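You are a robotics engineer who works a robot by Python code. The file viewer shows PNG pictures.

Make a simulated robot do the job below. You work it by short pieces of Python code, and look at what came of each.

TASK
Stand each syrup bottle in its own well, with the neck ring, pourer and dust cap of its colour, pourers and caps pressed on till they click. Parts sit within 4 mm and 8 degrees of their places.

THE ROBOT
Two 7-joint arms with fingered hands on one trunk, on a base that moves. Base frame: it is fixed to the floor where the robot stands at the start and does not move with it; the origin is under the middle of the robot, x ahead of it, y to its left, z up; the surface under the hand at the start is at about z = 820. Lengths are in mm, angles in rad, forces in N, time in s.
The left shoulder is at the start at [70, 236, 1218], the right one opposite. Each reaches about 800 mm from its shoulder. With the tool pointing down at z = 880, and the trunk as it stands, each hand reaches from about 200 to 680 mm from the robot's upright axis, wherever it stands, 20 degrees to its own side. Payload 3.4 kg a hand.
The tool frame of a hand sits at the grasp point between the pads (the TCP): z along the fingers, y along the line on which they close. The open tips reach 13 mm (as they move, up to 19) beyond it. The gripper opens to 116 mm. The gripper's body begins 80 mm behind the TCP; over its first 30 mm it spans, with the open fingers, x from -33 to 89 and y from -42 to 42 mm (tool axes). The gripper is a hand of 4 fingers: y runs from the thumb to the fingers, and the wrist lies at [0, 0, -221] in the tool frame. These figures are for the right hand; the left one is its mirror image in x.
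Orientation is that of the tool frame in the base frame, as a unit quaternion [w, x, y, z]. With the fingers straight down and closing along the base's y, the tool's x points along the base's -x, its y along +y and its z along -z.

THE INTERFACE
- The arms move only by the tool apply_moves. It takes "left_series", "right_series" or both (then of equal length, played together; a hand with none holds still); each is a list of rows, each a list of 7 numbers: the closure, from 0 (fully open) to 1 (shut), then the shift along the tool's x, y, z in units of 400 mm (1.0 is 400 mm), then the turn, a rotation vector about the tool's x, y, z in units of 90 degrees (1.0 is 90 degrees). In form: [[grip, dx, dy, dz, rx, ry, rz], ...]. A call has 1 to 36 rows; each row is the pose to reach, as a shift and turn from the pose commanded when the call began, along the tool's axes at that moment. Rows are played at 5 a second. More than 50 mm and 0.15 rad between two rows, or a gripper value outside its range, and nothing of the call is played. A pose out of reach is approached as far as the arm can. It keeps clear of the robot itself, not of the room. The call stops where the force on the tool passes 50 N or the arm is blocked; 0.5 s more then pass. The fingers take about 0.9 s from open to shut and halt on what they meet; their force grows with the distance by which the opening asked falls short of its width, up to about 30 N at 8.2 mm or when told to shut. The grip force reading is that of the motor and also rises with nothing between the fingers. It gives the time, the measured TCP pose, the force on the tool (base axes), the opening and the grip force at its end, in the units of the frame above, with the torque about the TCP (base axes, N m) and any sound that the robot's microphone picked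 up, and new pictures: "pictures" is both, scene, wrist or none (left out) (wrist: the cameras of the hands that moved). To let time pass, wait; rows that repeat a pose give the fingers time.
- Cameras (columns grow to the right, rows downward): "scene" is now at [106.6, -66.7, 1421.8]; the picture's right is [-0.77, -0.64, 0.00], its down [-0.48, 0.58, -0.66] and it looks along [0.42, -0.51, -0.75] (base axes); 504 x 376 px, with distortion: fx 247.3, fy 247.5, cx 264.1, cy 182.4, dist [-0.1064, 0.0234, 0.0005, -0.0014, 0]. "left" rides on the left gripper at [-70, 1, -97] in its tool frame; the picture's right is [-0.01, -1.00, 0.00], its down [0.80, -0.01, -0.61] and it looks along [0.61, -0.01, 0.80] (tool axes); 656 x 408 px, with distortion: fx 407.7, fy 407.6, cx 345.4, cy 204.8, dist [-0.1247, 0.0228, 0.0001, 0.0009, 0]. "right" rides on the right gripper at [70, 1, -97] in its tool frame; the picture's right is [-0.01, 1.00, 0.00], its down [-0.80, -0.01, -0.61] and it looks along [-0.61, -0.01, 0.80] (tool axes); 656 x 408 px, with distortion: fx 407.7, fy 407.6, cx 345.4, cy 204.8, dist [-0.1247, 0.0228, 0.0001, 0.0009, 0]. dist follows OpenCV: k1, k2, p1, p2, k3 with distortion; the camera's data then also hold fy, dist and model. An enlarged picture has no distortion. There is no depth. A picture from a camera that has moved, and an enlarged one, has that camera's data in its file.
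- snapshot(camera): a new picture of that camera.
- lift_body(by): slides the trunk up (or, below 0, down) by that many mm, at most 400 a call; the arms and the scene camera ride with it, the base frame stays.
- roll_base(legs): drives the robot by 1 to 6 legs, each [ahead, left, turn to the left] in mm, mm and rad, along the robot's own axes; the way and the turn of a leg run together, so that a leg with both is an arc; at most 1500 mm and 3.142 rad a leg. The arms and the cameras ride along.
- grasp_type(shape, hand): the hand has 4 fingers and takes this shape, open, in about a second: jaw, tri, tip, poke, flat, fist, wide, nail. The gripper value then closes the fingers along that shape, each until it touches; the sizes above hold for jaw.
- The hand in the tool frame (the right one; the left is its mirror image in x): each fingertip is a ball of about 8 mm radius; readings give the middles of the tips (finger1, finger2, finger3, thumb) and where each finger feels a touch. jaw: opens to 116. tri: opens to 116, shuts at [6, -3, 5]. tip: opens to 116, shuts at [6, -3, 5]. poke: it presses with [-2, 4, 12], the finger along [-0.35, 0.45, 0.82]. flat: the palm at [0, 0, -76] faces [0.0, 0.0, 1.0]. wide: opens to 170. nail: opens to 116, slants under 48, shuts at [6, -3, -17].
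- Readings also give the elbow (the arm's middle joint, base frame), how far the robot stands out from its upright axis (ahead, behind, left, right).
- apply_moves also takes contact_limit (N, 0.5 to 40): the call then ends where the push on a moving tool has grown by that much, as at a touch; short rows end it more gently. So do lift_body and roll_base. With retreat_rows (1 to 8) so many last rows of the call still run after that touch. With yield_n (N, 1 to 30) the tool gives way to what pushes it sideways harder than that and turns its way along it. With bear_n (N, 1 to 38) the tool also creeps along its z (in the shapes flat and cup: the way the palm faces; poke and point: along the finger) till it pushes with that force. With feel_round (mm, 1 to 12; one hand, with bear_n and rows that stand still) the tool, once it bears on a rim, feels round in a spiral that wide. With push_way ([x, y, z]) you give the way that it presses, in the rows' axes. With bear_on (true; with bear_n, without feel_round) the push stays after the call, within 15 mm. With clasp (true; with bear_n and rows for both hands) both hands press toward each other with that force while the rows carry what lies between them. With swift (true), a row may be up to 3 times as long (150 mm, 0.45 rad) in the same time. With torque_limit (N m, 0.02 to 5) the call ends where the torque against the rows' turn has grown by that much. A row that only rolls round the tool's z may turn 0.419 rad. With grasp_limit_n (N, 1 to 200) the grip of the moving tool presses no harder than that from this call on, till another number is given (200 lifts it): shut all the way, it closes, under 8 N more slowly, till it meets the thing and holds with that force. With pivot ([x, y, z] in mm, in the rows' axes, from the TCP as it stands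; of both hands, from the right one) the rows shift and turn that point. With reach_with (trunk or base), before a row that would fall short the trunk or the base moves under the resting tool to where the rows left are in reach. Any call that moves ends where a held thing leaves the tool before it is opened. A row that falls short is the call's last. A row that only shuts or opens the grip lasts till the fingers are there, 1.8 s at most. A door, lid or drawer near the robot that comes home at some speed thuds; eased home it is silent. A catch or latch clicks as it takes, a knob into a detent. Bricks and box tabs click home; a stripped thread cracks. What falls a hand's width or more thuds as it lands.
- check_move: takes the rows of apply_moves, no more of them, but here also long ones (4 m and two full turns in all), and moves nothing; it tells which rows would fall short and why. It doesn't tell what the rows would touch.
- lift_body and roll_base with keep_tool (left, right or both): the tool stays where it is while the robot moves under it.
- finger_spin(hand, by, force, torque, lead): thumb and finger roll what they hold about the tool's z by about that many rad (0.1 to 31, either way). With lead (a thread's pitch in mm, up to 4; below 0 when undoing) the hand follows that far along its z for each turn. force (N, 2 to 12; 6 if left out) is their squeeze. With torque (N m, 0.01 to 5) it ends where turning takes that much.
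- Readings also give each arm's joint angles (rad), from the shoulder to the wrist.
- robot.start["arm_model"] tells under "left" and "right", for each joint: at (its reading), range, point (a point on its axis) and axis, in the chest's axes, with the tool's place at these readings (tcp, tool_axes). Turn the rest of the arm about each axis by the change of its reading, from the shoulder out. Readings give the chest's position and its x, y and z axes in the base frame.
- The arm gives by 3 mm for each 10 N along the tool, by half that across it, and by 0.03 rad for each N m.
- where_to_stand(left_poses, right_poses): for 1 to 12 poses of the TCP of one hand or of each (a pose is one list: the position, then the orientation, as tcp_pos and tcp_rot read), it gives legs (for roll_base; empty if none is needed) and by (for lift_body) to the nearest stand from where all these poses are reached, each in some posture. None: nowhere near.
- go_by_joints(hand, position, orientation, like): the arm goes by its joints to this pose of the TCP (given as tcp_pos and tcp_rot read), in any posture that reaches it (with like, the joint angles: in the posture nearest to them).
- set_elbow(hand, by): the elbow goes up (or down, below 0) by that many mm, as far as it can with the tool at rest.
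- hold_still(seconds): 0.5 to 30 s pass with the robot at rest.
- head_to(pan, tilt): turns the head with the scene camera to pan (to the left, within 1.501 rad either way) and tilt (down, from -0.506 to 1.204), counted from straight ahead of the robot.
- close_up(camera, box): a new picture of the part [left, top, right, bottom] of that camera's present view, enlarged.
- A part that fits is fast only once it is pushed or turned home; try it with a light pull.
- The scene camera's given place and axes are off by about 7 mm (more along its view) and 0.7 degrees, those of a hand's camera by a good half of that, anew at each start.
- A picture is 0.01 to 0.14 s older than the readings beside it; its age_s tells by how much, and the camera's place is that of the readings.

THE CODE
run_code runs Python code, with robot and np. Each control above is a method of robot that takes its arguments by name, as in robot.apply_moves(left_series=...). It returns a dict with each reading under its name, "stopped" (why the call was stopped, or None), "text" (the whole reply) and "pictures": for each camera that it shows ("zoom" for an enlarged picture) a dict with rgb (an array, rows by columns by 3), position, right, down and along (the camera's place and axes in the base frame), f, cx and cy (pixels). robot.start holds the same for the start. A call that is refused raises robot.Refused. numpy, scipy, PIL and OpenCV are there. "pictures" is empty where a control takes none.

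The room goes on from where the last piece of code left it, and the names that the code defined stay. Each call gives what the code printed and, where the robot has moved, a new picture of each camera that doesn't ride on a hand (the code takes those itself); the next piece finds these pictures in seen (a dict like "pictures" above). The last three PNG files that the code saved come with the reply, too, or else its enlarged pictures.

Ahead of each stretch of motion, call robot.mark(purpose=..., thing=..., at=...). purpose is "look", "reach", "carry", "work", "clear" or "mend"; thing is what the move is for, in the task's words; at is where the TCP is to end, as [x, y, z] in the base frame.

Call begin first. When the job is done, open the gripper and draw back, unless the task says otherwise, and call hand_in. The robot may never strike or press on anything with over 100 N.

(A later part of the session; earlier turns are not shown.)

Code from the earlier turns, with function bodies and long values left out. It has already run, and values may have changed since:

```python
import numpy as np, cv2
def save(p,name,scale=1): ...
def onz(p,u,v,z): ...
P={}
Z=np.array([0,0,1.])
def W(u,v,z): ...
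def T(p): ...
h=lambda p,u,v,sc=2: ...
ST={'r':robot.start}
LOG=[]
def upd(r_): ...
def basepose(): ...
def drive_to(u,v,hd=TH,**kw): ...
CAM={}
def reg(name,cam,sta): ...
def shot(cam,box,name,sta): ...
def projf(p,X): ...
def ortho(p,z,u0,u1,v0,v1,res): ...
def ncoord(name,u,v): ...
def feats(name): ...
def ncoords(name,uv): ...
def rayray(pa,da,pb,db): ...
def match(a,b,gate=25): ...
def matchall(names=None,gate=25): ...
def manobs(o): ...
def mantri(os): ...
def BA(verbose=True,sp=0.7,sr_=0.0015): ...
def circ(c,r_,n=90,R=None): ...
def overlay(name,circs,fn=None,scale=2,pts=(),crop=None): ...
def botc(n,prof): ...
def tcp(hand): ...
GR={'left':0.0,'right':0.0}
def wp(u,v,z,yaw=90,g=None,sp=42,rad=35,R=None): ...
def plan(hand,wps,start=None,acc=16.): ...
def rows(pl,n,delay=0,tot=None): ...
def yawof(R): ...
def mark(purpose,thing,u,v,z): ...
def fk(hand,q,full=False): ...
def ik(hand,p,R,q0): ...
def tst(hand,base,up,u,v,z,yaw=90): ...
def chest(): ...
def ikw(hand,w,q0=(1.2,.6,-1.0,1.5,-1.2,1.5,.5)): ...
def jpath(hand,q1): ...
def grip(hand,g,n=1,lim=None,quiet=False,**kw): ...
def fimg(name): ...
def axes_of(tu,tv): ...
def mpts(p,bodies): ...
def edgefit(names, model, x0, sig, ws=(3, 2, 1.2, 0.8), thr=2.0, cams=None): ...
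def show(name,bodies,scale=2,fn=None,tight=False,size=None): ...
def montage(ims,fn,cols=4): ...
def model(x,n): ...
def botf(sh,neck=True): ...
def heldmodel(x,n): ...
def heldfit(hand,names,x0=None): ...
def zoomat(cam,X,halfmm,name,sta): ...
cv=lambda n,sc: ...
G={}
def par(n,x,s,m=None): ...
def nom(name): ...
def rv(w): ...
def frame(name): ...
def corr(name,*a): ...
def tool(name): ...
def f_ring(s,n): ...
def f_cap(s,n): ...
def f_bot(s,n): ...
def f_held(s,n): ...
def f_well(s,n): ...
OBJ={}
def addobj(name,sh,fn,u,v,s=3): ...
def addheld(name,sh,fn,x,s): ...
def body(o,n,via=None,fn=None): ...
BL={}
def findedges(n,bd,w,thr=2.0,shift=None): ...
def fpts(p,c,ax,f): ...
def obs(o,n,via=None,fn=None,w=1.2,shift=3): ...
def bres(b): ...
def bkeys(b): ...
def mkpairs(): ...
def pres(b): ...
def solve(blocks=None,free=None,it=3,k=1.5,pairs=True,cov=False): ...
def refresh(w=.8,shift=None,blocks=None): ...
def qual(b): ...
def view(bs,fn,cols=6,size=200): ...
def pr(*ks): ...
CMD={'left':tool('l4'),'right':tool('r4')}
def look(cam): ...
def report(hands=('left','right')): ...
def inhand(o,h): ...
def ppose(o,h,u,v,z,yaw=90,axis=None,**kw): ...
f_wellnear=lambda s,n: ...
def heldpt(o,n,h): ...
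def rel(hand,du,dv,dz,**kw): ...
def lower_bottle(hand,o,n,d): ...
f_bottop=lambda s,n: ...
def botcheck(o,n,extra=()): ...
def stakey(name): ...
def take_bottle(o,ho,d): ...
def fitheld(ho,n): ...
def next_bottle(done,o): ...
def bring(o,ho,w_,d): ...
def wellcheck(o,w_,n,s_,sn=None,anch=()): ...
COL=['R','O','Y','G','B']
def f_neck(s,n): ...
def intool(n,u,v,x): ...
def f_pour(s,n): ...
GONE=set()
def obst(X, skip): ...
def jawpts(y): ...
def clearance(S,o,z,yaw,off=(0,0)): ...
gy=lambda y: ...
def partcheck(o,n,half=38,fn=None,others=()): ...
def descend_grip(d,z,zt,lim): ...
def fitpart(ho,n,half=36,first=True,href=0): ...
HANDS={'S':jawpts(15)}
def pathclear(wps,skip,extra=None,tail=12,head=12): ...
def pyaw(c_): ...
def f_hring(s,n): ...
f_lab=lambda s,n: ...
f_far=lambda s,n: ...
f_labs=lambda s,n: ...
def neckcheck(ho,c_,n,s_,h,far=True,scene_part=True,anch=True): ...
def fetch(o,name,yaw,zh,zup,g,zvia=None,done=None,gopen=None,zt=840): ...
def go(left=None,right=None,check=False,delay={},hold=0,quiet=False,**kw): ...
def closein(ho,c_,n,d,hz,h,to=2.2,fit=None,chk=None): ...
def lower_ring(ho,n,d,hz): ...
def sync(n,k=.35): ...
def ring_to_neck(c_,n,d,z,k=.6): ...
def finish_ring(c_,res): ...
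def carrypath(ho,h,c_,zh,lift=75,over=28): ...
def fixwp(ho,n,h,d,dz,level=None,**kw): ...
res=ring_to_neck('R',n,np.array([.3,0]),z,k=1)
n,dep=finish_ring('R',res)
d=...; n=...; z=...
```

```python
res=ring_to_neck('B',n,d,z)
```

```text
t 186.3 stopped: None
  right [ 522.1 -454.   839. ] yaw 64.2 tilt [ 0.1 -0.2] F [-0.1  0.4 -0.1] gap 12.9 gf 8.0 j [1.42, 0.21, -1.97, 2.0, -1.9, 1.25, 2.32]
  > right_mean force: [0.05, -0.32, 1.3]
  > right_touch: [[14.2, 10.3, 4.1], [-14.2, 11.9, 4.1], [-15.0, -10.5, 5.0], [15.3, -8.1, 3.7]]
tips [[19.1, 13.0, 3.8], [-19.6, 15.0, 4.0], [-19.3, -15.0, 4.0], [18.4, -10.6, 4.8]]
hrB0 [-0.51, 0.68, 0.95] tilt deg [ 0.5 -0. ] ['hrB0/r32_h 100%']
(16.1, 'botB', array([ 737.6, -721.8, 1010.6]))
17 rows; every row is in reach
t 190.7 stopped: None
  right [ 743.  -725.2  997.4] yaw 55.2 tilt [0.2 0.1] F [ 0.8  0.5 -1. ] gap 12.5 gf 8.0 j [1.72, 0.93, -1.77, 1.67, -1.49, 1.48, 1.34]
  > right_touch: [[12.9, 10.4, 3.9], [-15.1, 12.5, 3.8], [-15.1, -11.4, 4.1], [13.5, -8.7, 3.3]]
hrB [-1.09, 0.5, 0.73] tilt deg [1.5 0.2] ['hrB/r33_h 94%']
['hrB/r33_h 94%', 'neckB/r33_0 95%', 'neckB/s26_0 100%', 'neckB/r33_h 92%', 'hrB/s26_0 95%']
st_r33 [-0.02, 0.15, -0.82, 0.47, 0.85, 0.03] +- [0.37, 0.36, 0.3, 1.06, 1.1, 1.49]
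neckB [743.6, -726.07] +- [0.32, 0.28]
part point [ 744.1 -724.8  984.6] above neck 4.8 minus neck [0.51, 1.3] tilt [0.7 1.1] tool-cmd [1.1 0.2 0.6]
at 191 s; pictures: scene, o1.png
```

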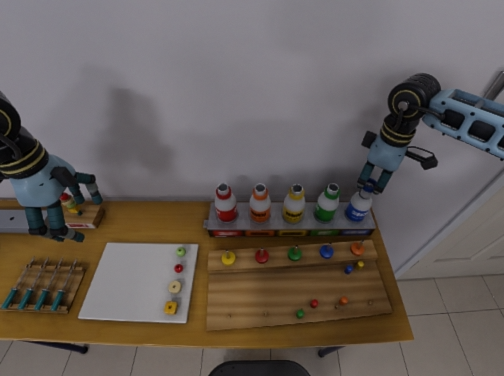

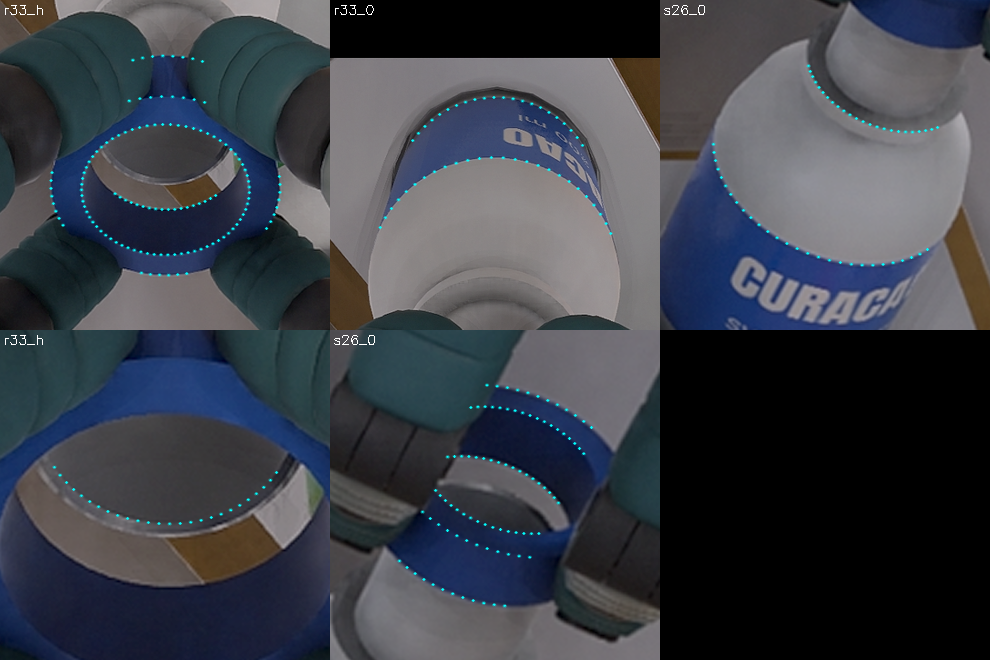

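```python
n,dep=finish_ring('B',res)
if dep and dep>22.5:
    t=T(CMD['right'][0]); mark('clear','blue neck ring',650,-714,1005); grip('right',gy(25),quiet=True)
    go(right=[wp(t[0],t[1],1028,R=CMD['right'][1],sp=25,rad=22),wp(650,-714,1005,90,sp=30)])
    mark('reach','orange pourer',*G['pourO']['x'],860)
    r_=upd(robot.grasp_type(shape='tri',hand='right')); GR['right']=0; print(r_['text'])
    n=look('right'); save(P[n],'o2.png',1.5); s_=look('scene'); shot('scene',[190,160,400,260],s_+'_0',s_); save(P[s_+'_0'],'o3.png',2)
```

```text
hrB [-1.0, 0.52, 0.76] tilt deg [1.5 0.1] ['hrB/r34_h 95%']
['hrB/r34_h 95%', 'neckB/r34_0 95%', 'neckB/s27_0 100%', 'neckB/r34_h 84%', 'hrB/s27_0 95%']
st_r34 [0.61, 0.1, -0.24, -0.54, 0.11, -0.02] +- [0.35, 0.34, 0.28, 1.03, 1.05, 1.49]
neckB [743.55, -726.09] +- [0.31, 0.27]
part point [ 742.7 -724.9  981.8] above neck 2.0 minus neck [-0.81, 1.15] tilt [0.7 1.1] tool-cmd [0.1 1.  0.8]
t 194.8 stopped: stopped in row 14 (right hand): the force on the tool changed by as much as was asked; the commanded pose now lies on the row's line, as far along as the tool got
  right [ 742.3 -726.5  970.2] yaw 55.2 tilt [0.2 0.1] F [ 0.4 -0.3  1.3] gap 12.5 gf 8.5 j [1.67, 0.93, -1.78, 1.67, -1.53, 1.43, 1.34]
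  > right_touch: [[13.2, 9.2, 3.2], [-14.1, 11.9, 3.3], [-14.6, -10.7, 4.2], [14.4, -7.7, 2.7]]
  > stopped in row 14 (right hand): the force on the tool changed by as much as was asked; the commanded pose now lies on the row's line, as far along as the tool got
ring bottom [ 743.4 -725.3  955.9] below neck top 23.9
t 198.5 stopped: None
  right [ 650.6 -712.5 1004.8] yaw 90.1 tilt [-0.2 -0. ] F [ 0.1 -0.4  0. ] gap 34.0 gf 0.2 j [1.72, 1.15, -1.72, 2.1, -1.52, 1.54, 0.94]
t: 199.4
left_tcp_pos: [452.9, -443.9, 1048.1]
left_tcp_rot: [-0.001, -0.484, 0.875, -0.002]
left_force: [-0.7, 0.0, 1.5]
left_ft_torque: [0.0, -0.02, -0.02]
left_finger_gap: 63.4
left_finger_force: 0.1
left_shape: jaw
left_fingertips: [[-19.2, 40.7, 4.9], [18.3, 40.0, 4.3], [19.0, -39.8, 4.1], [-19.4, -39.9, 4.5]]
left_joint angles: [1.578, 1.461, -1.407, 2.159, -1.477, 1.707, 0.703]
left_elbow: [328.2, -167.8, 1222.5]
right_tcp_pos: [173.6, -949.0, 1004.8]
right_tcp_rot: [-0.002, -0.485, 0.875, 0.001]
right_force: [0.6, 0.8, -0.7]
right_ft_torque: [0.0, 0.01, 0.01]
right_finger_gap: 114.5
right_finger_force: 0.0
right_shape: tri
right_fingertips: [[19.2, 64.1, 5.3], [-18.7, 64.3, 5.5], [-19.6, -64.3, 5.0], [18.5, -64.7, 4.6]]
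right_joint angles: [1.724, 1.147, -1.716, 2.096, -1.52, 1.536, 0.942]
right_elbow: [-125.3, -1033.8, 1236.6]
trunk travel left (down, up): [-726.0, 214.0]
robot x, y, heading: [-42.8, -525.9, -0.564]
stands out: [486.0, 263.0, 571.0, 540.0]
chest position: [-43.1, -524.3, 1220.1]
chest axes: [[0.8475, -0.5307, -0.0021], [0.5307, 0.8476, -0.0003], [0.0019, -0.0009, 1.0]]
head pan, tilt: [0.0, 0.852]
at 199 s; pictures: scene, o1.png, o2.png, o3.png
```

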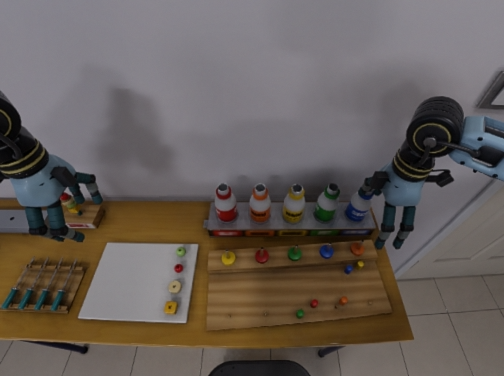

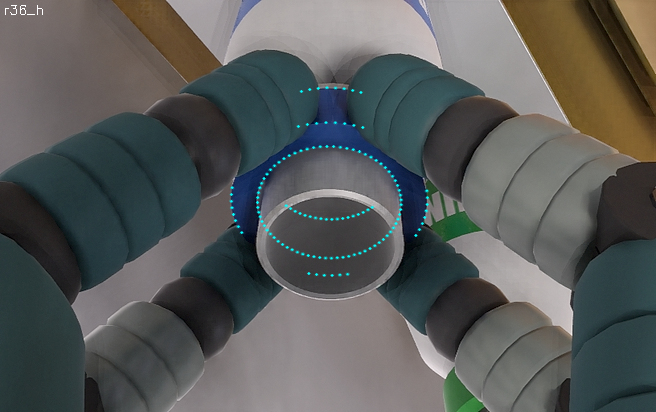

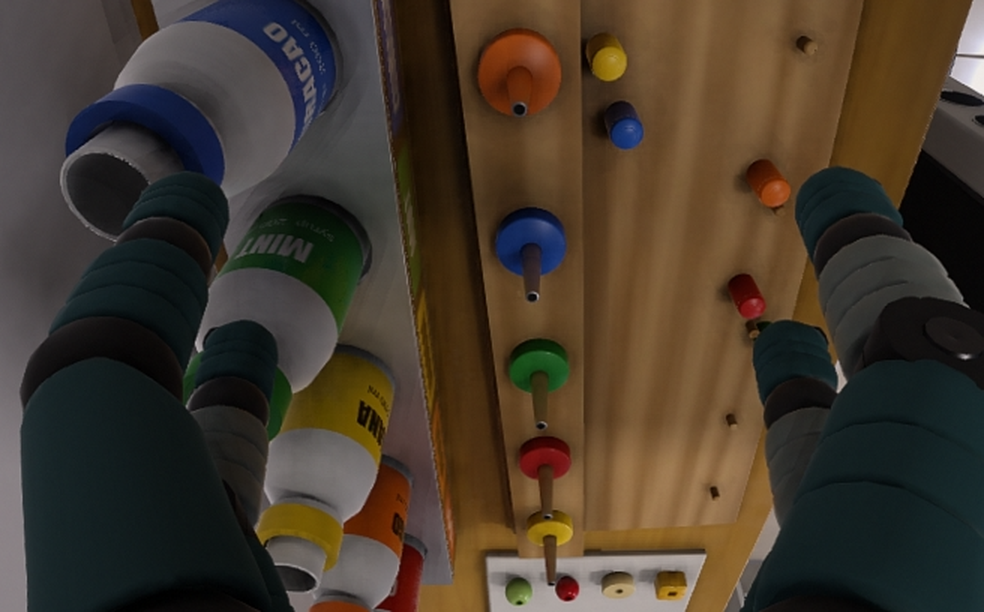

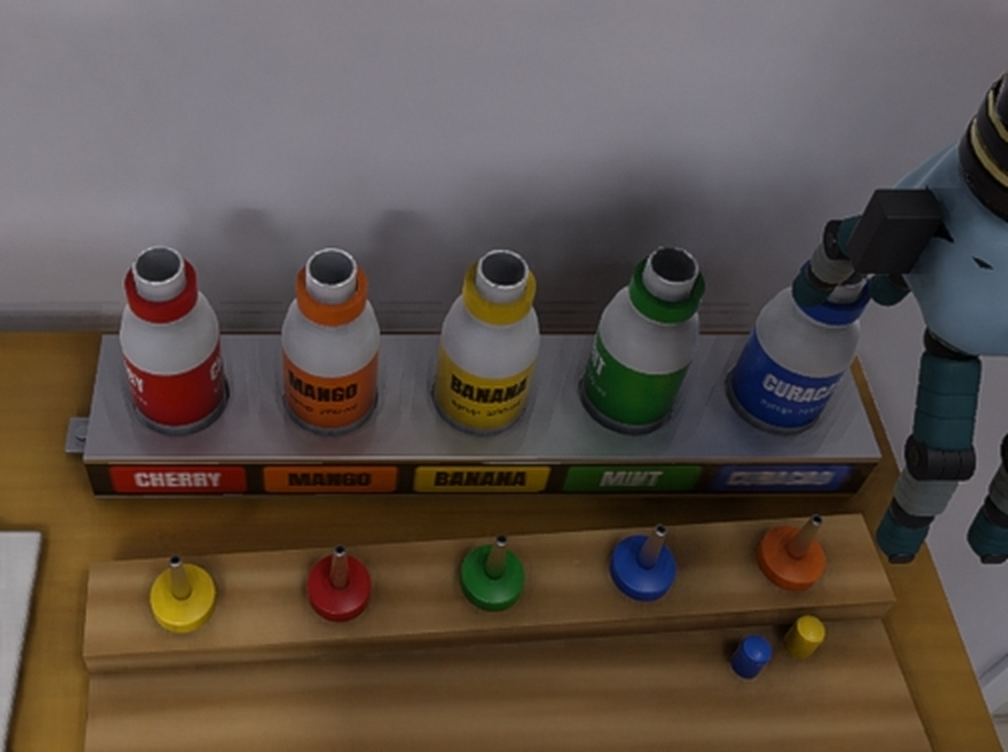

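```python
x=G['pourO']['x']
go(right=[wp(x[0]-10,x[1],995,90,gy(25),sp=20)],hold=1); print(ST['r']['right_fingertips'])
n=look('right'); save(P[n],'o2.png',1.5)
```

```text
t 202.1 stopped: None
  right [ 638.9 -713.1  995.4] yaw 90.0 tilt [-0.2 -0.1] F [-0.1  1.3 -0.2] gap 33.5 gf 0.1 j [1.7, 1.18, -1.73, 2.14, -1.54, 1.52, 0.96]
[[18.2, 22.9, 4.1], [-18.2, 23.9, 4.7], [-18.8, -22.8, 4.5], [17.5, -23.7, 3.8]]
at 202 s; pictures: scene, o2.png
```

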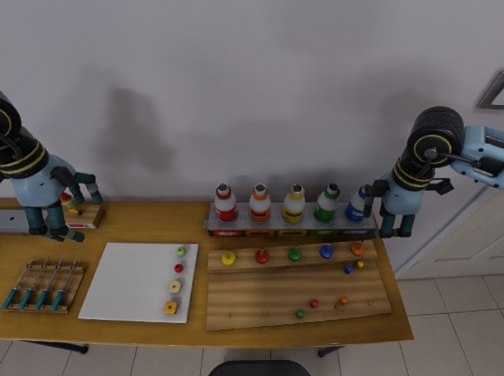

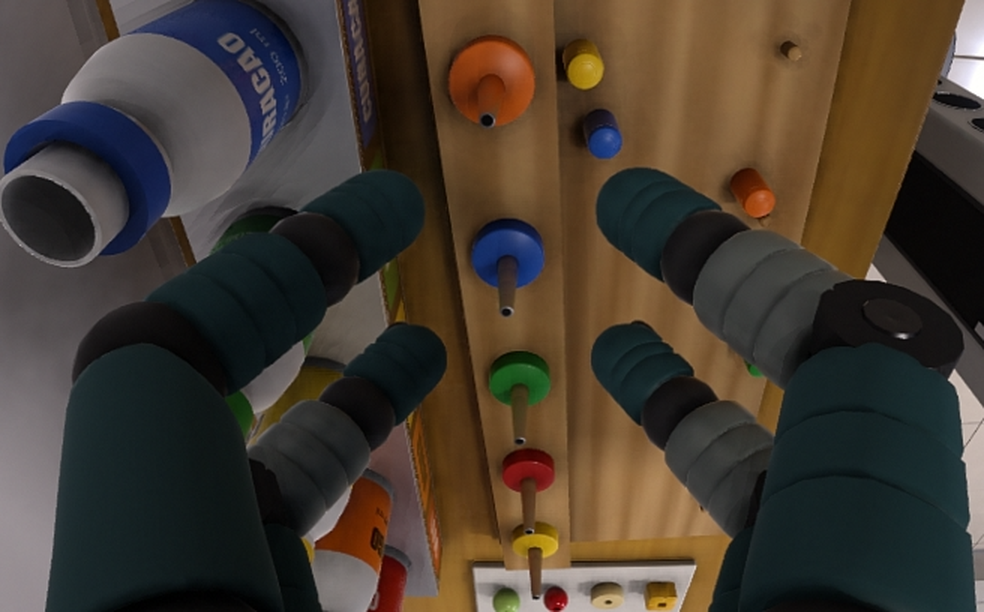

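```python
for c_ in COL: print(c_,[(yw,)+(lambda a:(round(float(a[0]),1),a[1]))(min(clearance(jawpts(y),'pour'+c_,861.2,yw) for y in (9,15,23))) for yw in (75,93.6,105)])
HANDS['S']=jawpts(24)
path=[wp(x[0]-3,x[1],930,93.6,sp=30,rad=25),wp(x[0],x[1],890,93.6,sp=18)]
cl=pathclear(path,'pourO',tail=0); print(cl)
if cl[0]>5:
    go(right=path); n=look('right'); d,z,bs=partcheck('pourO',n,half=45); view(bs,'o1.png',1,500); save(P[n],'o2.png',1.5)
```

```text
R [(75, 21.7, 'botO'), (93.6, 27.2, 'botO'), (105, 22.6, 'botO')]
O [(75, 1.5, 'capY849'), (93.6, 8.6, 'botB'), (105, 4.1, 'capY849')]
Y [(75, 28.4, 'botR'), (93.6, 33.9, 'botR'), (105, 30.4, 'botR')]
G [(75, 16.3, 'botY'), (93.6, 20.0, 'botY'), (105, 16.0, 'botY')]
B [(75, 14.7, 'botG'), (93.6, 16.2, 'botG'), (105, 13.1, 'botG')]
(8.6, 'botB', array([ 649.6, -714.4,  890. ]))
t 203.9 stopped: None
  right [ 649.8 -714.1  889.3] yaw 93.7 tilt [-0.3 -0.1] F [-0.5 -0.9  0. ] gap 34.0 gf 0.1 j [1.53, 1.09, -1.88, 2.03, -1.74, 1.28, 0.9]
['pourO/r39_0 94%']
st_r39 [1.97, 0.24, 0.11, 0.18, -0.56, -0.25] +- [0.34, 0.38, 0.42, 1.41, 1.38, 1.49]
tool [ 649.  -713.5  888.3] minus part [-0.5  0.9] tool-cmd [-0.6  0.9 -1.7] tilt [-0.3 -0.2]
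at 204 s; pictures: scene, o1.png, o2.png
```

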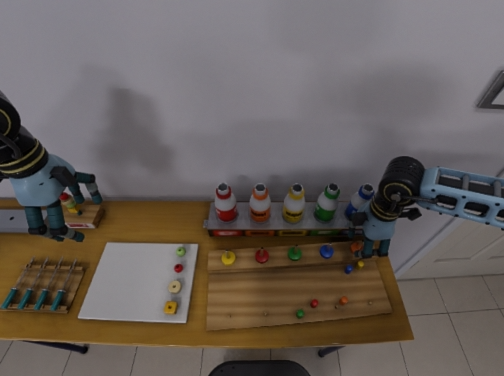

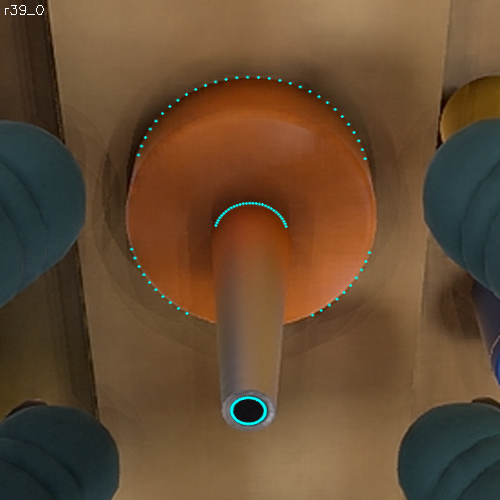

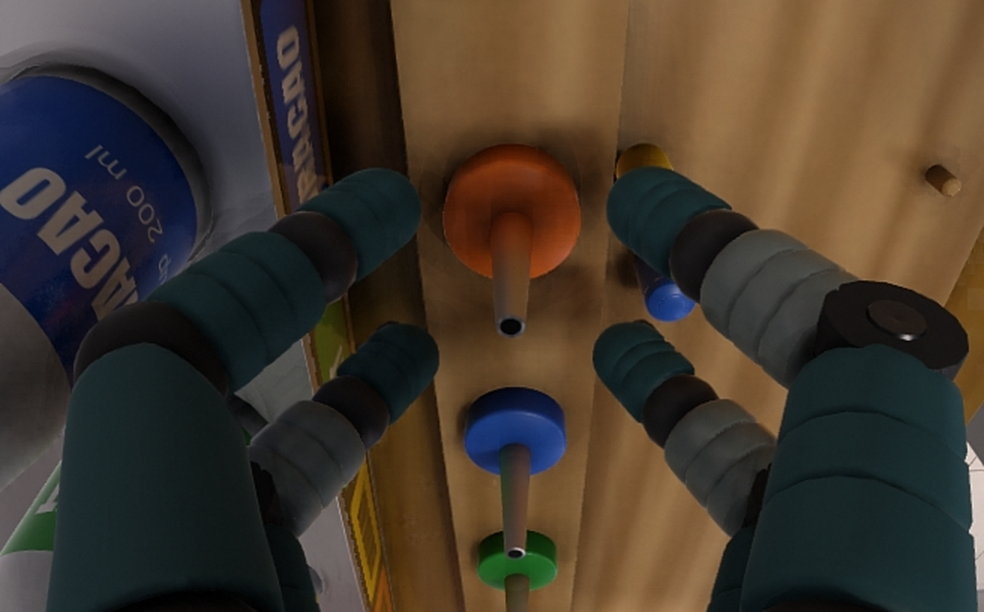

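```python
def descend_touch(d,z,zt,lim,g=None):
    go(right=[rel('right',-d[0],-d[1],-(z-zt)*.4,sp=5,rad=0,g=g),rel('right',-d[0],-d[1],zt+2.5-z,sp=5,rad=0),rel('right',-d[0],-d[1],zt-z,sp=1.2)],contact_limit=2,quiet=True)
    return grip('right',1,lim=lim)
descend_touch(d*.5,z,860.3,10,g=gy(22))
n=look('right'); zoomat('right',body('pourO',n)[0]+8*Z,42,n+'_0',n); show(n+'_0',[body('pourO',n)],1.6,'o1.png'); print(T(tool(n)[0]))
```

```text
t 206.9 stopped: None
  right [ 649.7 -714.3  862.2] yaw 93.7 tilt [-0.2 -0.2] F [-0.5  0.8  0.2] gap 7.3 gf 8.7 j [1.48, 1.07, -1.9, 1.98, -1.79, 1.22, 0.9]
  > right_mean force: [0.24, 0.02, 1.12]
  > right_touch: [[13.1, 10.4, 5.4], [-15.5, 11.3, 7.5], [-13.9, -10.6, 6.9], [13.0, -7.5, 5.3]]
tips [[19.2, 13.0, 4.8], [-19.7, 13.8, 4.3], [-18.5, -13.0, 4.8], [19.3, -12.1, 5.2]]
[ 650.2 -714.1  861.8]
at 207 s; pictures: scene, o1.png
```

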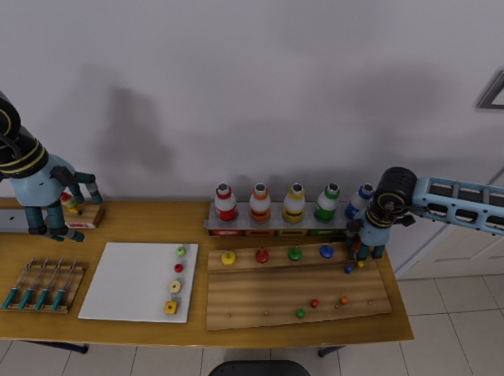

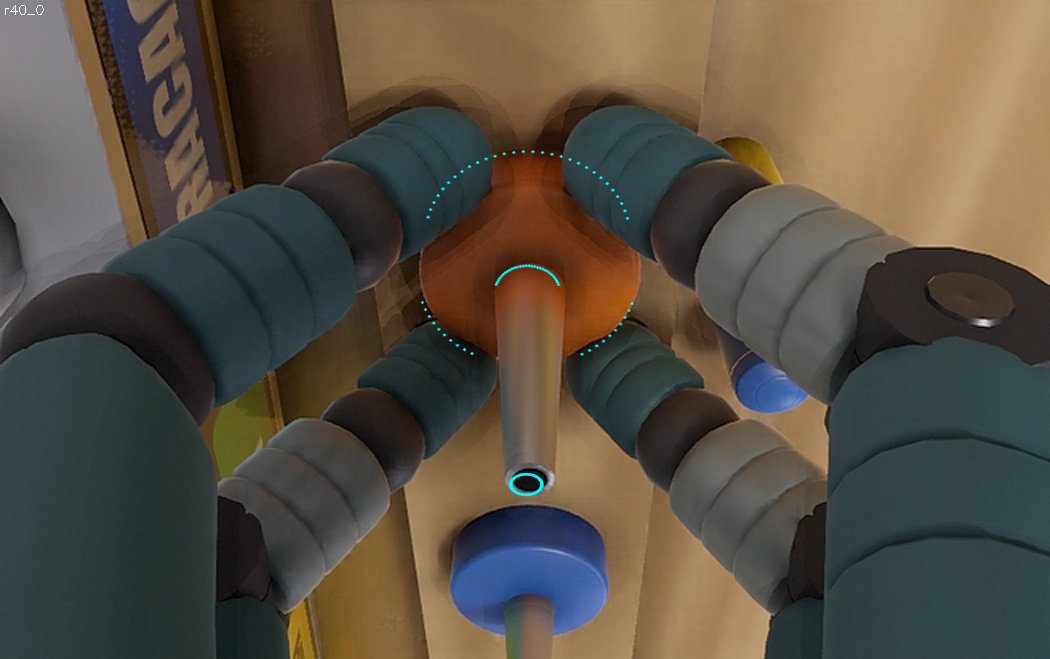

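```python
def f_hpour(s,n):
    if CAM[n]=='scene': return [('c',s[3],s[5]-.8,0,360),('s',12,32,s[4]-.75,s[5]+.25),('c',-s[2],s[1],-25,25)]
    return [('c',s[3],s[5]-.8,0,360),('s',12,32,s[4]-.75,s[5]+.25),('c',-s[2],s[1],-15,15),('c',-2.5,s[1],72,110),('c',-2.5,s[1],250,288),('c',0,s[4],-60,60)]
addheld('hpO0','sh_pour',f_hpour,[0,.3,1.5,0,0],[1,1,1.5,.03,.03]); fitpart('hpO0',n,half=40,href=12)
mark('carry','orange pourer',*G['neckO']['x'],994)
go(right=[rel('right',0,0,25,sp=10,rad=0),rel('right',-3,0,55,sp=20)]); print(ST['r']['right_fingertips'])
n=look('right'); s_=look('scene'); addheld('hpO1','sh_pour',f_hpour,G['hpO0']['x'],[1,1,1.5,.03,.03]); bs=fitpart('hpO1',n,half=40,href=12)
show(n+'_h',[body('hpO1',n)],1.6,'o1.png'); zoomat('scene',body('hpO1',n)[0],40,s_+'_0',s_); show(s_+'_0',[body('hpO1',s_,via=n)],2,'o2.png')
```

```text
hpO0 [1.2, 1.06, 0.75] tilt deg [-1.3 -0.3] ['hpO0/r40_h 90%']
t 208.6 stopped: None
  right [ 645.6 -715.1  915.5] yaw 93.7 tilt [-0.1 -0.2] F [ 0.6  0.7 -0.6] gap 6.3 gf 9.7 j [1.57, 1.12, -1.84, 2.07, -1.71, 1.33, 0.9]
  > right_touch: [[13.8, 8.0, 7.4], [-14.0, 6.4, 4.4], [-13.5, -6.2, 5.6], [12.9, -6.1, 3.8]]
[[18.5, 10.2, 2.8], [-19.2, 10.0, 4.4], [-19.0, -8.5, 2.7], [20.2, -7.1, 3.1]]
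hpO1 [1.43, 1.05, -0.64] tilt deg [-1.2 -0.5] ['hpO1/r41_h 87%']
at 209 s; pictures: scene, o1.png, o2.png
```

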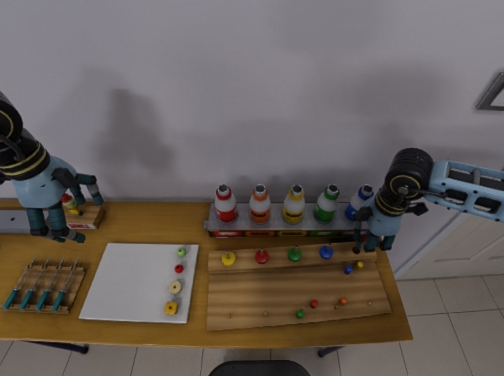

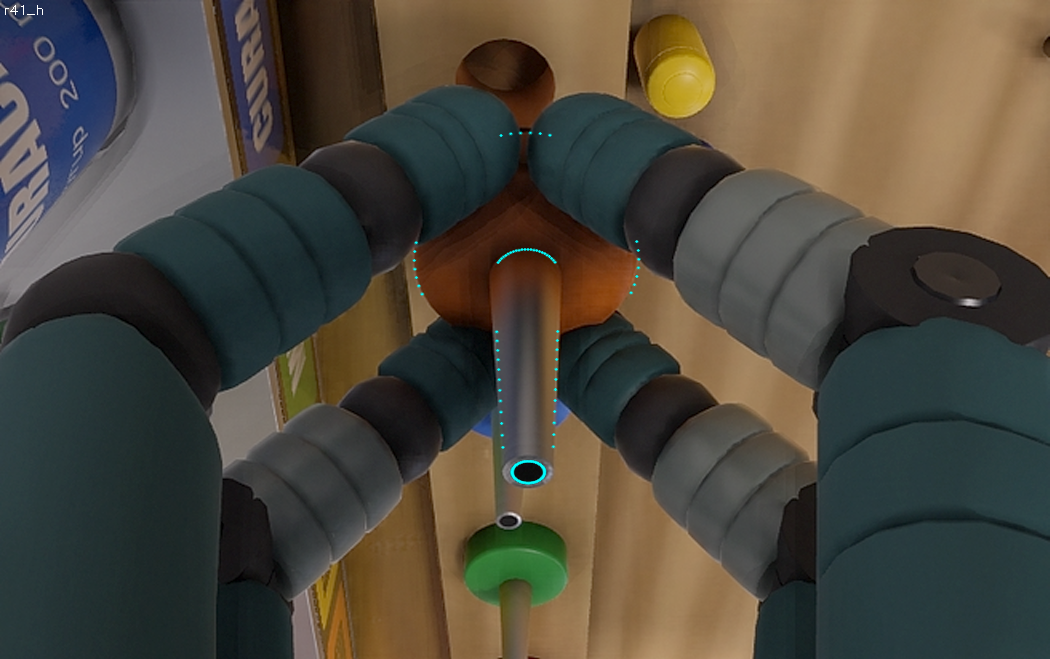

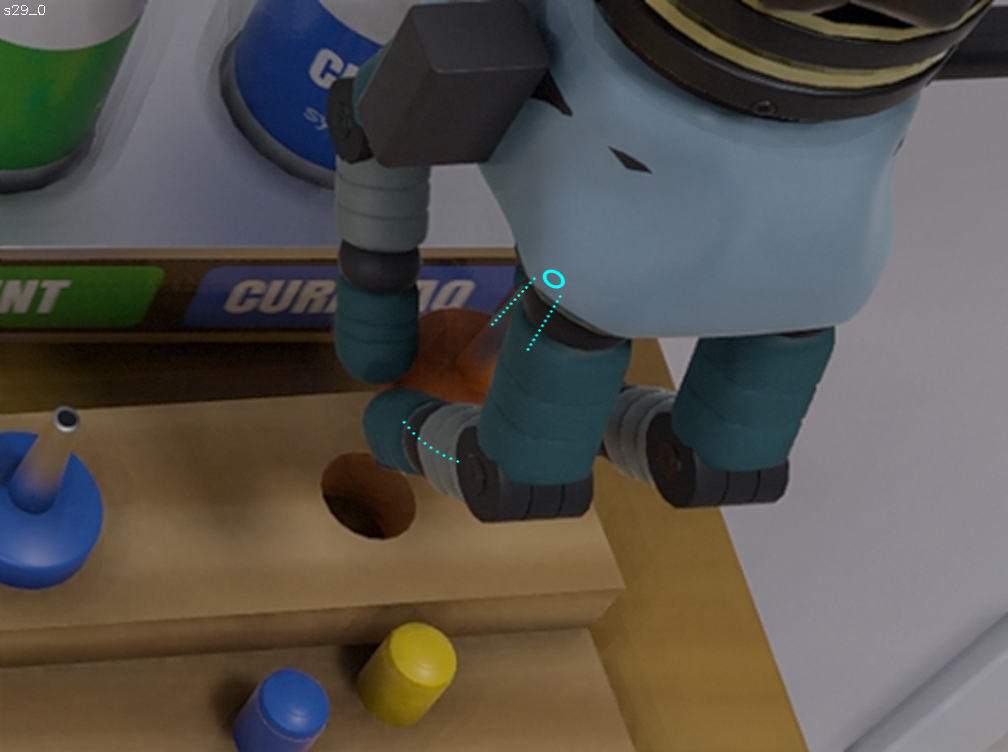

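```python
POURS=np.array([[0,0,z_,11] for z_ in (14,24)]+[[8*np.cos(a),8*np.sin(a),6,8] for a in np.arange(0,6.28,1.05)])
HANDS['S']=jawpts(9); GONE.add('pourO')
def pourpath(ho,c_,zh,lift=None):
    t=T(CMD['right'][0]); x=G['neck'+c_]['x']; yw=pyaw(c_); dv=np.clip(t[1]-x[1],-60,60)*.3; xs=x+[-1.0,.8*np.sign(dv)]
    first=[] if lift is None else [rel('right',0,0,lift,sp=12,rad=8)]
    return first+[wp(t[0]+5,t[1]+.25*(x[1]-t[1]),985,R=CMD['right'][1],sp=35,rad=45),ppose(ho,-12.7,x[0]-28,x[1]+dv,max(zh+16,1022),yw,rad=25),ppose(ho,-12.7,xs[0],xs[1],zh+7,yw,sp=20,rad=5),ppose(ho,-12.7,xs[0],xs[1],zh,yw,sp=4)]
path=pourpath('hpO1','O',1007); cl=pathclear(path,'pourO',POURS,head=10,tail=14); print(cl); r_=go(right=path,check=True)
if cl[0]>4 and 'every row' in r_['text']:
    go(right=path); n=look('right'); s_=look('scene'); addheld('hpO','sh_pour',f_hpour,G['hpO1']['x'],[1,1,1.5,.03,.03]); bs=fitpart('hpO',n,half=40,href=12)
    show(n+'_h',[body('hpO',n)],1.6,'o1.png'); zoomat('scene',W(744,-471,1000),40,s_+'_0',s_); show(s_+'_0',[body('hpO',s_,via=n),body('neckO',s_)],2,'o2.png')
```

```text
(14.2, 'botO', array([ 734.4, -476.2, 1029.2]))
13 rows; every row is in reach
t 212.3 stopped: None
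  right [ 742.4 -467.8 1019.5] yaw 89.9 tilt [-0.5 -1.3] F [ 0.8  0.1 -0.4] gap 6.4 gf 10.1 j [1.69, 0.18, -1.67, 1.3, -1.44, 1.55, 1.12]
  > right_touch: [[14.4, 7.8, 6.9], [-14.3, 7.4, 3.7], [-13.9, -6.9, 7.2], [15.2, -6.4, 3.5]]
hpO [1.96, 0.91, -1.44] tilt deg [-1.6 -0.4] ['hpO/r42_h 87%']
at 212 s; pictures: scene, o1.png, o2.png
```

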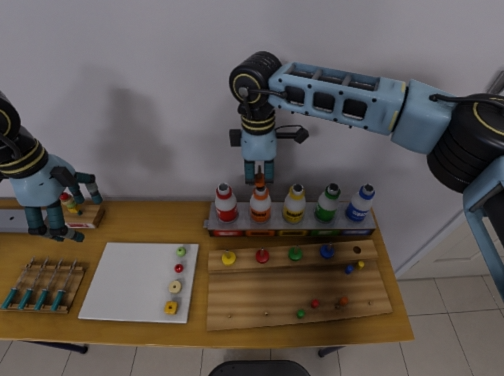

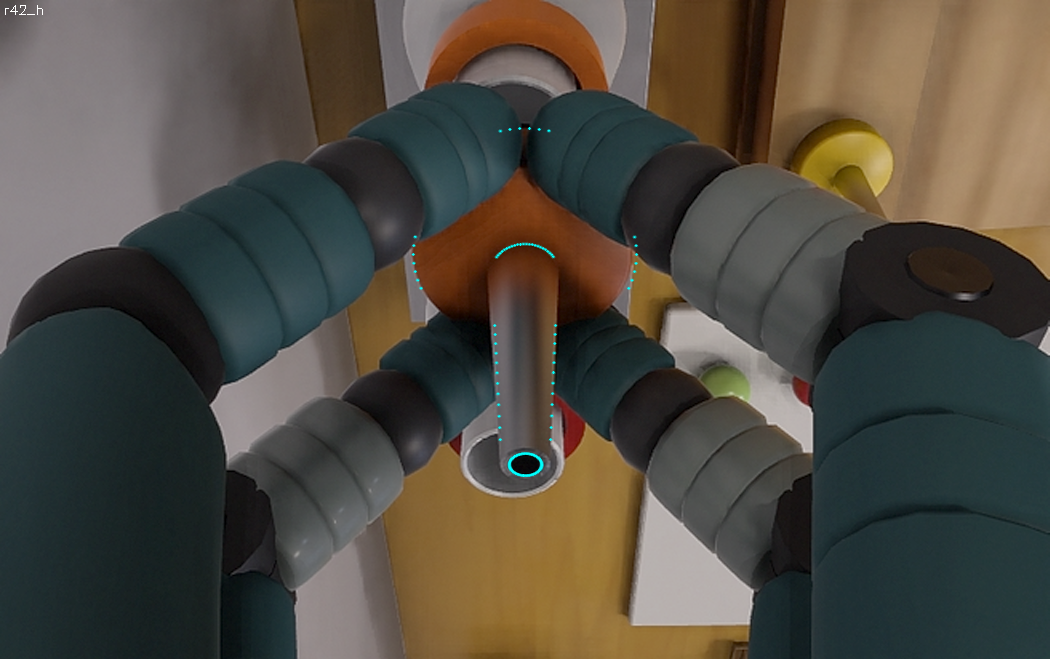

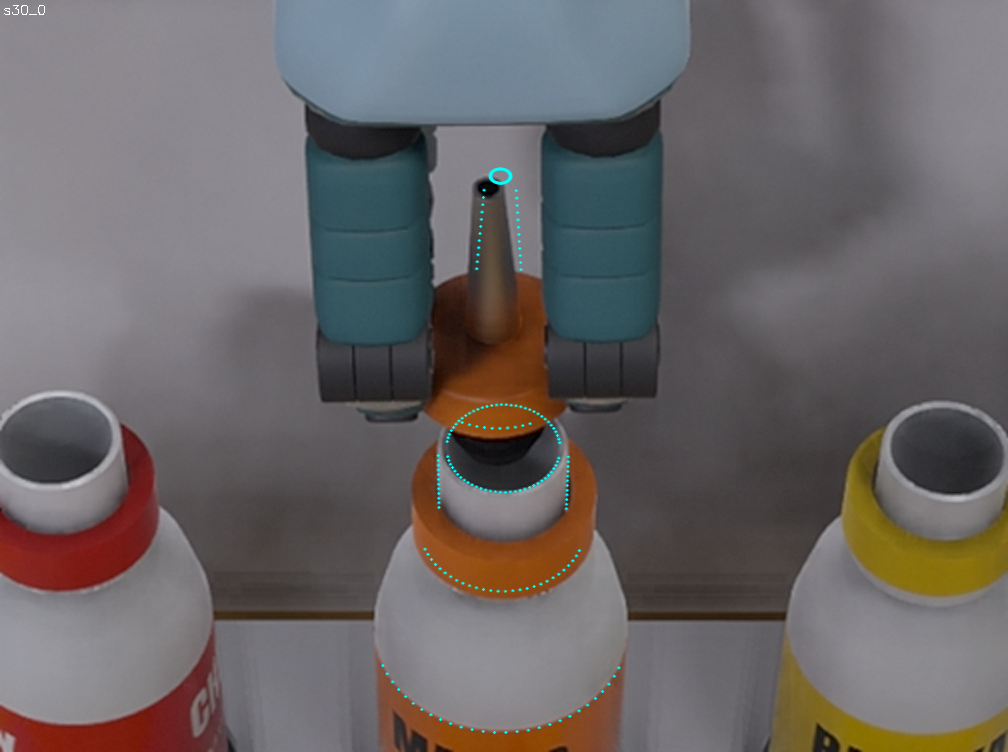

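```python
g=G['sh_pour']; par('sh_pour',list(g['x'])+[4.3,2.9,16.,-2.5],list(g['s'])+[.5,.5,.5,1],list(g['m'])+[4.3,2.9,16,-2.5])
def f_hpour(s,n):
    if CAM[n]=='scene': return [('c',s[3],s[5]-.8,0,360),('s',12,32,s[6],s[7]),('c',-s[2],s[1],-45,45),('c',-2,s[1],135,160),('c',-2,s[1],200,225),('c',0,s[4],-60,60)]
    return [('c',s[3],s[5]-.8,0,360),('s',12,32,s[6],s[7]),('c',s[9],s[8],78,108),('c',s[9],s[8],252,282),('c',0,s[4],-60,60)]
for o in ('hpO','hpO0','hpO1'): OBJ[o]['fn']=f_hpour
for k in [k for k in BL if k[0] in('hpO0','hpO1')]: BL.pop(k)
G['hpO']['x'][:]=[0.3,.9,1.,-.005,-.005]; G['hpO']['m'][:]=[0.5,.5,1.,0,0]
f_ringon=lambda s,n:[('c',s[7],s[5],-70,70)]
f_nnear=lambda s,n:[('c',0,s[2],-40,40),('c',s[7],s[5],-65,65)]
f_nscene=lambda s,n:[('c',s[7],s[5],-70,70),('s',-9,-1,s[1],s[1]),('c',0,s[2],-60,60)]
def renew(c_):
    # the bottle may have shifted: keep the old sightings under another name
    nk='neck'+c_; old=nk+'_%d'%len(G); G[old]=G[nk]; OBJ[old]=OBJ[nk]
    for k in [k for k in BL if k[0]==nk]: b=BL.pop(k); b['o']=old; BL[(old,k[1])]=b
    par(nk,G[old]['x'],[1,1])
def pourcheck(ho,c_,n,s_,h,nscene=f_nscene):
    nk='neck'+c_
    if n+'_h' not in P: c,ax,_=body(ho,n); zoomat('right',c+12*ax[2],40,n+'_h',n)
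    if n+'_0' not in P: shot('right',[210,0,480,168],n+'_0',n)
    if s_+'_0' not in P: zoomat('scene',W(*G[nk]['x'],990),48,s_+'_0',s_)
    obs(nk,n+'_0',fn=f_lab,w=.8,shift=2.5); obs(nk,s_+'_0',fn=nscene,w=.8,shift=2); bs=[BL[(nk,n+'_0')],BL[(nk,s_+'_0')]]
    solve(bs,free=['st_'+n,'st_'+s_,nk],it=1)
    obs(ho,n+'_h',w=.8,shift=2.5); obs(ho,s_+'_0',via=n,w=.8,shift=3); bs+=[BL[(ho,n+'_h')],BL[(ho,s_+'_0')]]
    solve(bs,free=['st_'+n,'st_'+s_,nk,ho],it=2); refresh(.6,blocks=bs); solve(it=1); refresh(.5,blocks=bs); solve(it=1); print([qual(b) for b in bs]); pr('st_'+n,nk); print(ho,np.round(G[ho]['x'][:3],2).tolist(),np.degrees(G[ho]['x'][3:]))
    c,a=heldpt(ho,n,h); d=T(c)[:2]-G[nk]['x']; hz=c[2]-G['sh_neck']['x'][0]; print('part point',T(c),'above neck %.1f'%hz,'minus neck',np.round(d,2).tolist(),'tilt',np.degrees(T(a)[:2]),'tool-cmd',T(tool(n)[0]-CMD['right'][0]))
    return d,hz,bs
for c_ in COL: renew(c_)
for c_ in COL: obs('neck'+c_,'s28_0',fn=lambda s,n:[('c',0,s[2],0,360),('c',s[7],s[5],-70,70),('c',s[6],s[5],-60,60)],w=1,shift=2) if c_!='B' else None
d,hz,bs=pourcheck('hpO','O',n,s_,-12.7); view(bs,'o1.png',2,500); pr('sh_pour')
c,ax,_=body('hpO',s_,via=n)
show(s_+'_0',[(c,ax,[('c',-12.7-L_,r_,-50,50)]) for L_,r_ in ((14,9),(18,9))],2,'o2.png')
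```

```text
['neckO/r42_0 91%', 'neckO/s30_0 98%', 'hpO/r42_h 96%', 'hpO/s30_0 89%']
st_r42 [-0.58, -0.33, -0.03, 0.56, -0.29, 0.03] +- [0.48, 0.46, 0.42, 1.22, 1.25, 1.49]
neckO [743.98, -470.6] +- [0.4, 0.38]
hpO [0.68, 0.67, 0.93] [ 0.6 -0.7]
part point [ 742.2 -469.1 1004.1] above neck 24.3 minus neck [-1.77, 1.46] tilt [-0.2  1.8] tool-cmd [-0.9  2.1 -1.4]
sh_pour [860.18, 16.05, 12.73, 35.64, 4.7, 2.56, 4.39, 2.96, 16.12, -2.37] +- [0.42, 0.04, 0.15, 0.1, 0.05, 0.02, 0.13, 0.13, 0.21, 0.77]
at 212 s; pictures: o1.png, o2.png
```

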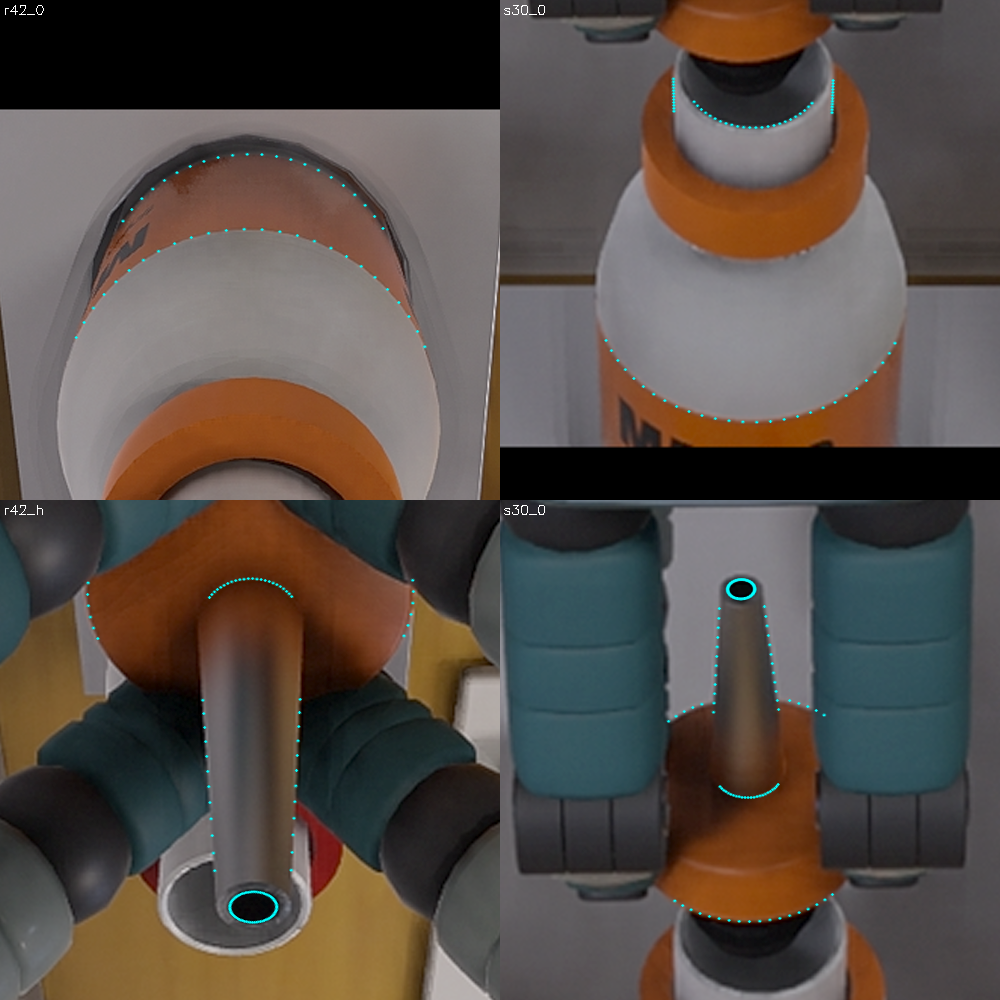

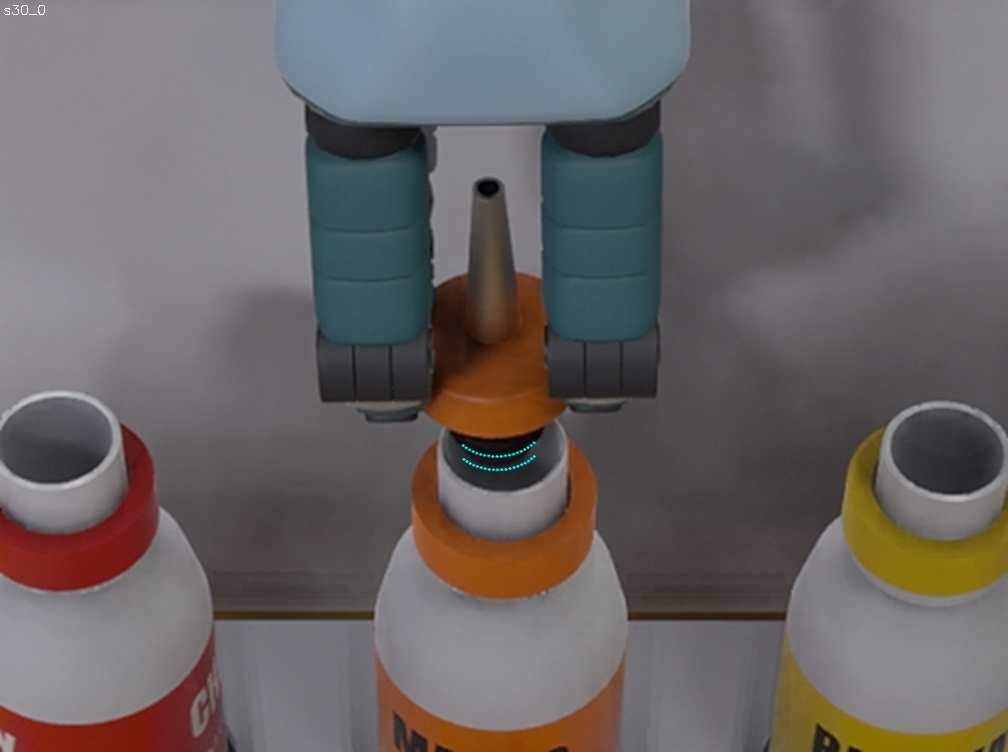

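```python
HP=-30.7
def feed(ho,c_,n,k=.75,lim=4):
    c,a=heldpt(ho,n,HP); d=(T(c)[:2]-G['neck'+c_]['x'])*k; hz=c[2]-G['sh_neck']['x'][0]; lv=.9 if np.degrees(np.arccos(a[2]))>1 else 0
    path=[fixwp(ho,n,HP,d,-(hz-2),lv,sp=2,rad=0),fixwp(ho,n,HP,d,-(hz+10),lv,sp=2.5,rad=0),fixwp(ho,n,HP,d,-(hz+21),lv,sp=1.5)]
    r_=go(right=path,contact_limit=lim); return state(ho,c_)
def state(ho,c_,fn='o1.png'):
    n=look('right'); s_=look('scene'); h2=ho+'_'+n; addheld(h2,'sh_pour',f_hpour,G[ho]['x'],[1,1,2,.03,.03]); renew(c_)
    d,hz,bs=pourcheck(h2,c_,n,s_,-12.7,nscene=f_ringon); G[ho]=dict(G[h2],x=G[h2]['x'].copy()) if False else G[ho]
    montage([show(s_+'_0',[body(h2,s_,via=n)],1.3),show(n+'_h',[body(h2,n)],1.18)],fn,2); return n,h2,hz
n,h2,hz=feed('hpO','O',n)
```

```text
t 216.2 stopped: stopped in row 17 (right hand): the force on the tool changed by as much as was asked; the commanded pose now lies on the row's line, as far along as the tool got
  right [ 745.6 -469.7  995.1] yaw 89.9 tilt [-0.8  0. ] F [-0.6  0.1  1.2] gap 6.8 gf 9.9 j [1.65, 0.2, -1.68, 1.32, -1.46, 1.5, 1.11]
  > right_touch: [[14.2, 7.2, 6.9], [-14.8, 6.9, 4.4], [-14.4, -6.9, 7.4], [14.4, -6.3, 3.0]]
  > stopped in row 17 (right hand): the force on the tool changed by as much as was asked; the commanded pose now lies on the row's line, as far along as the tool got
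['neckO/r44_0 85%', 'neckO/s31_0 100%', 'hpO_r44/r44_h 96%', 'hpO_r44/s31_0 74%']
st_r44 [-0.14, 0.43, -0.9, 0.02, -0.58, 0.05] +- [0.6, 0.59, 0.41, 1.22, 1.28, 1.49]
neckO [744.32, -470.92] +- [0.59, 0.55]
hpO_r44 [0.81, 0.53, 0.73] [ 0.2 -0.7]
part point [ 744.6 -471.6  981.2] above neck 1.4 minus neck [0.28, -0.65] tilt [-0.   0.1] tool-cmd [-0.   1.  -0.7]
at 216 s; pictures: scene, o1.png
```

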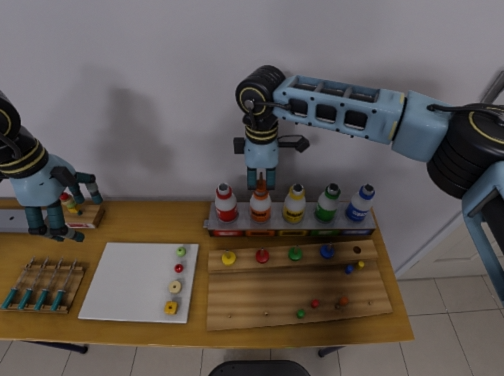

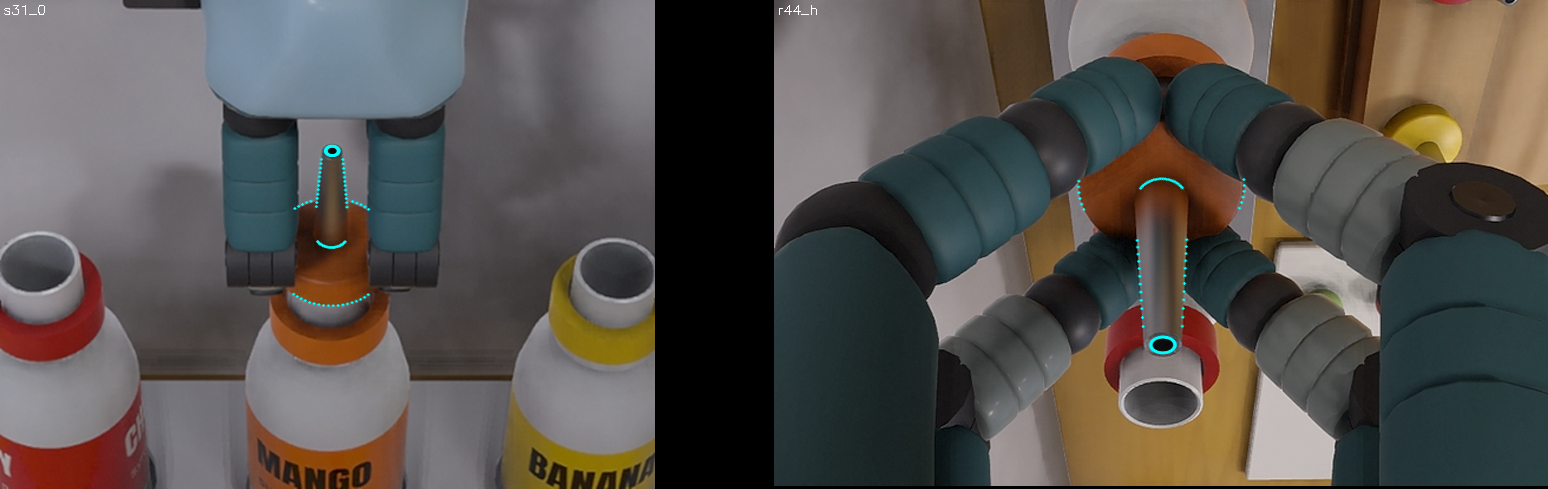

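```python
mark('work','orange pourer',*G['neckO']['x'],993)
r_=go(right=[rel('right',0,0,-7.5,sp=1)],contact_limit=16); print(r_['right_fingertips'],[k for k in r_ if k not in LOG[-2]])
n,h2,hz=state('hpO','O')
```

```text
t 218.1 stopped: None
  right [ 743.3 -471.6  993.1] yaw 89.8 tilt [-0.6  0.1] F [ 0.1  0.9 11.7] gap 6.6 gf 10.0 j [1.65, 0.2, -1.69, 1.32, -1.47, 1.49, 1.11]
  > right_touch: [[14.1, 8.5, 7.5], [-13.4, 6.8, 3.8], [-13.4, -6.7, 7.6], [15.3, -6.2, 3.0]]
  > heard: snap
[[18.5, 10.2, 2.8], [-18.7, 8.6, 2.5], [-19.0, -8.5, 2.7], [20.3, -6.3, 2.9]] ['heard']
['neckO/r45_0 100%', 'neckO/s32_0 100%', 'hpO_r45/r45_h 96%', 'hpO_r45/s32_0 83%']
st_r45 [0.27, -0.26, -0.05, 0.56, -0.83, -0.06] +- [0.6, 0.58, 0.4, 1.2, 1.26, 1.49]
neckO [743.87, -471.07] +- [0.59, 0.55]
hpO_r45 [0.77, 0.42, 0.52] [ 0.2 -0.5]
part point [ 743.9 -471.5  980. ] above neck 0.2 minus neck [0.05, -0.41] tilt [ 0.1 -0.1] tool-cmd [-0.8  1.   5.4]
at 218 s; pictures: scene, o1.png
```

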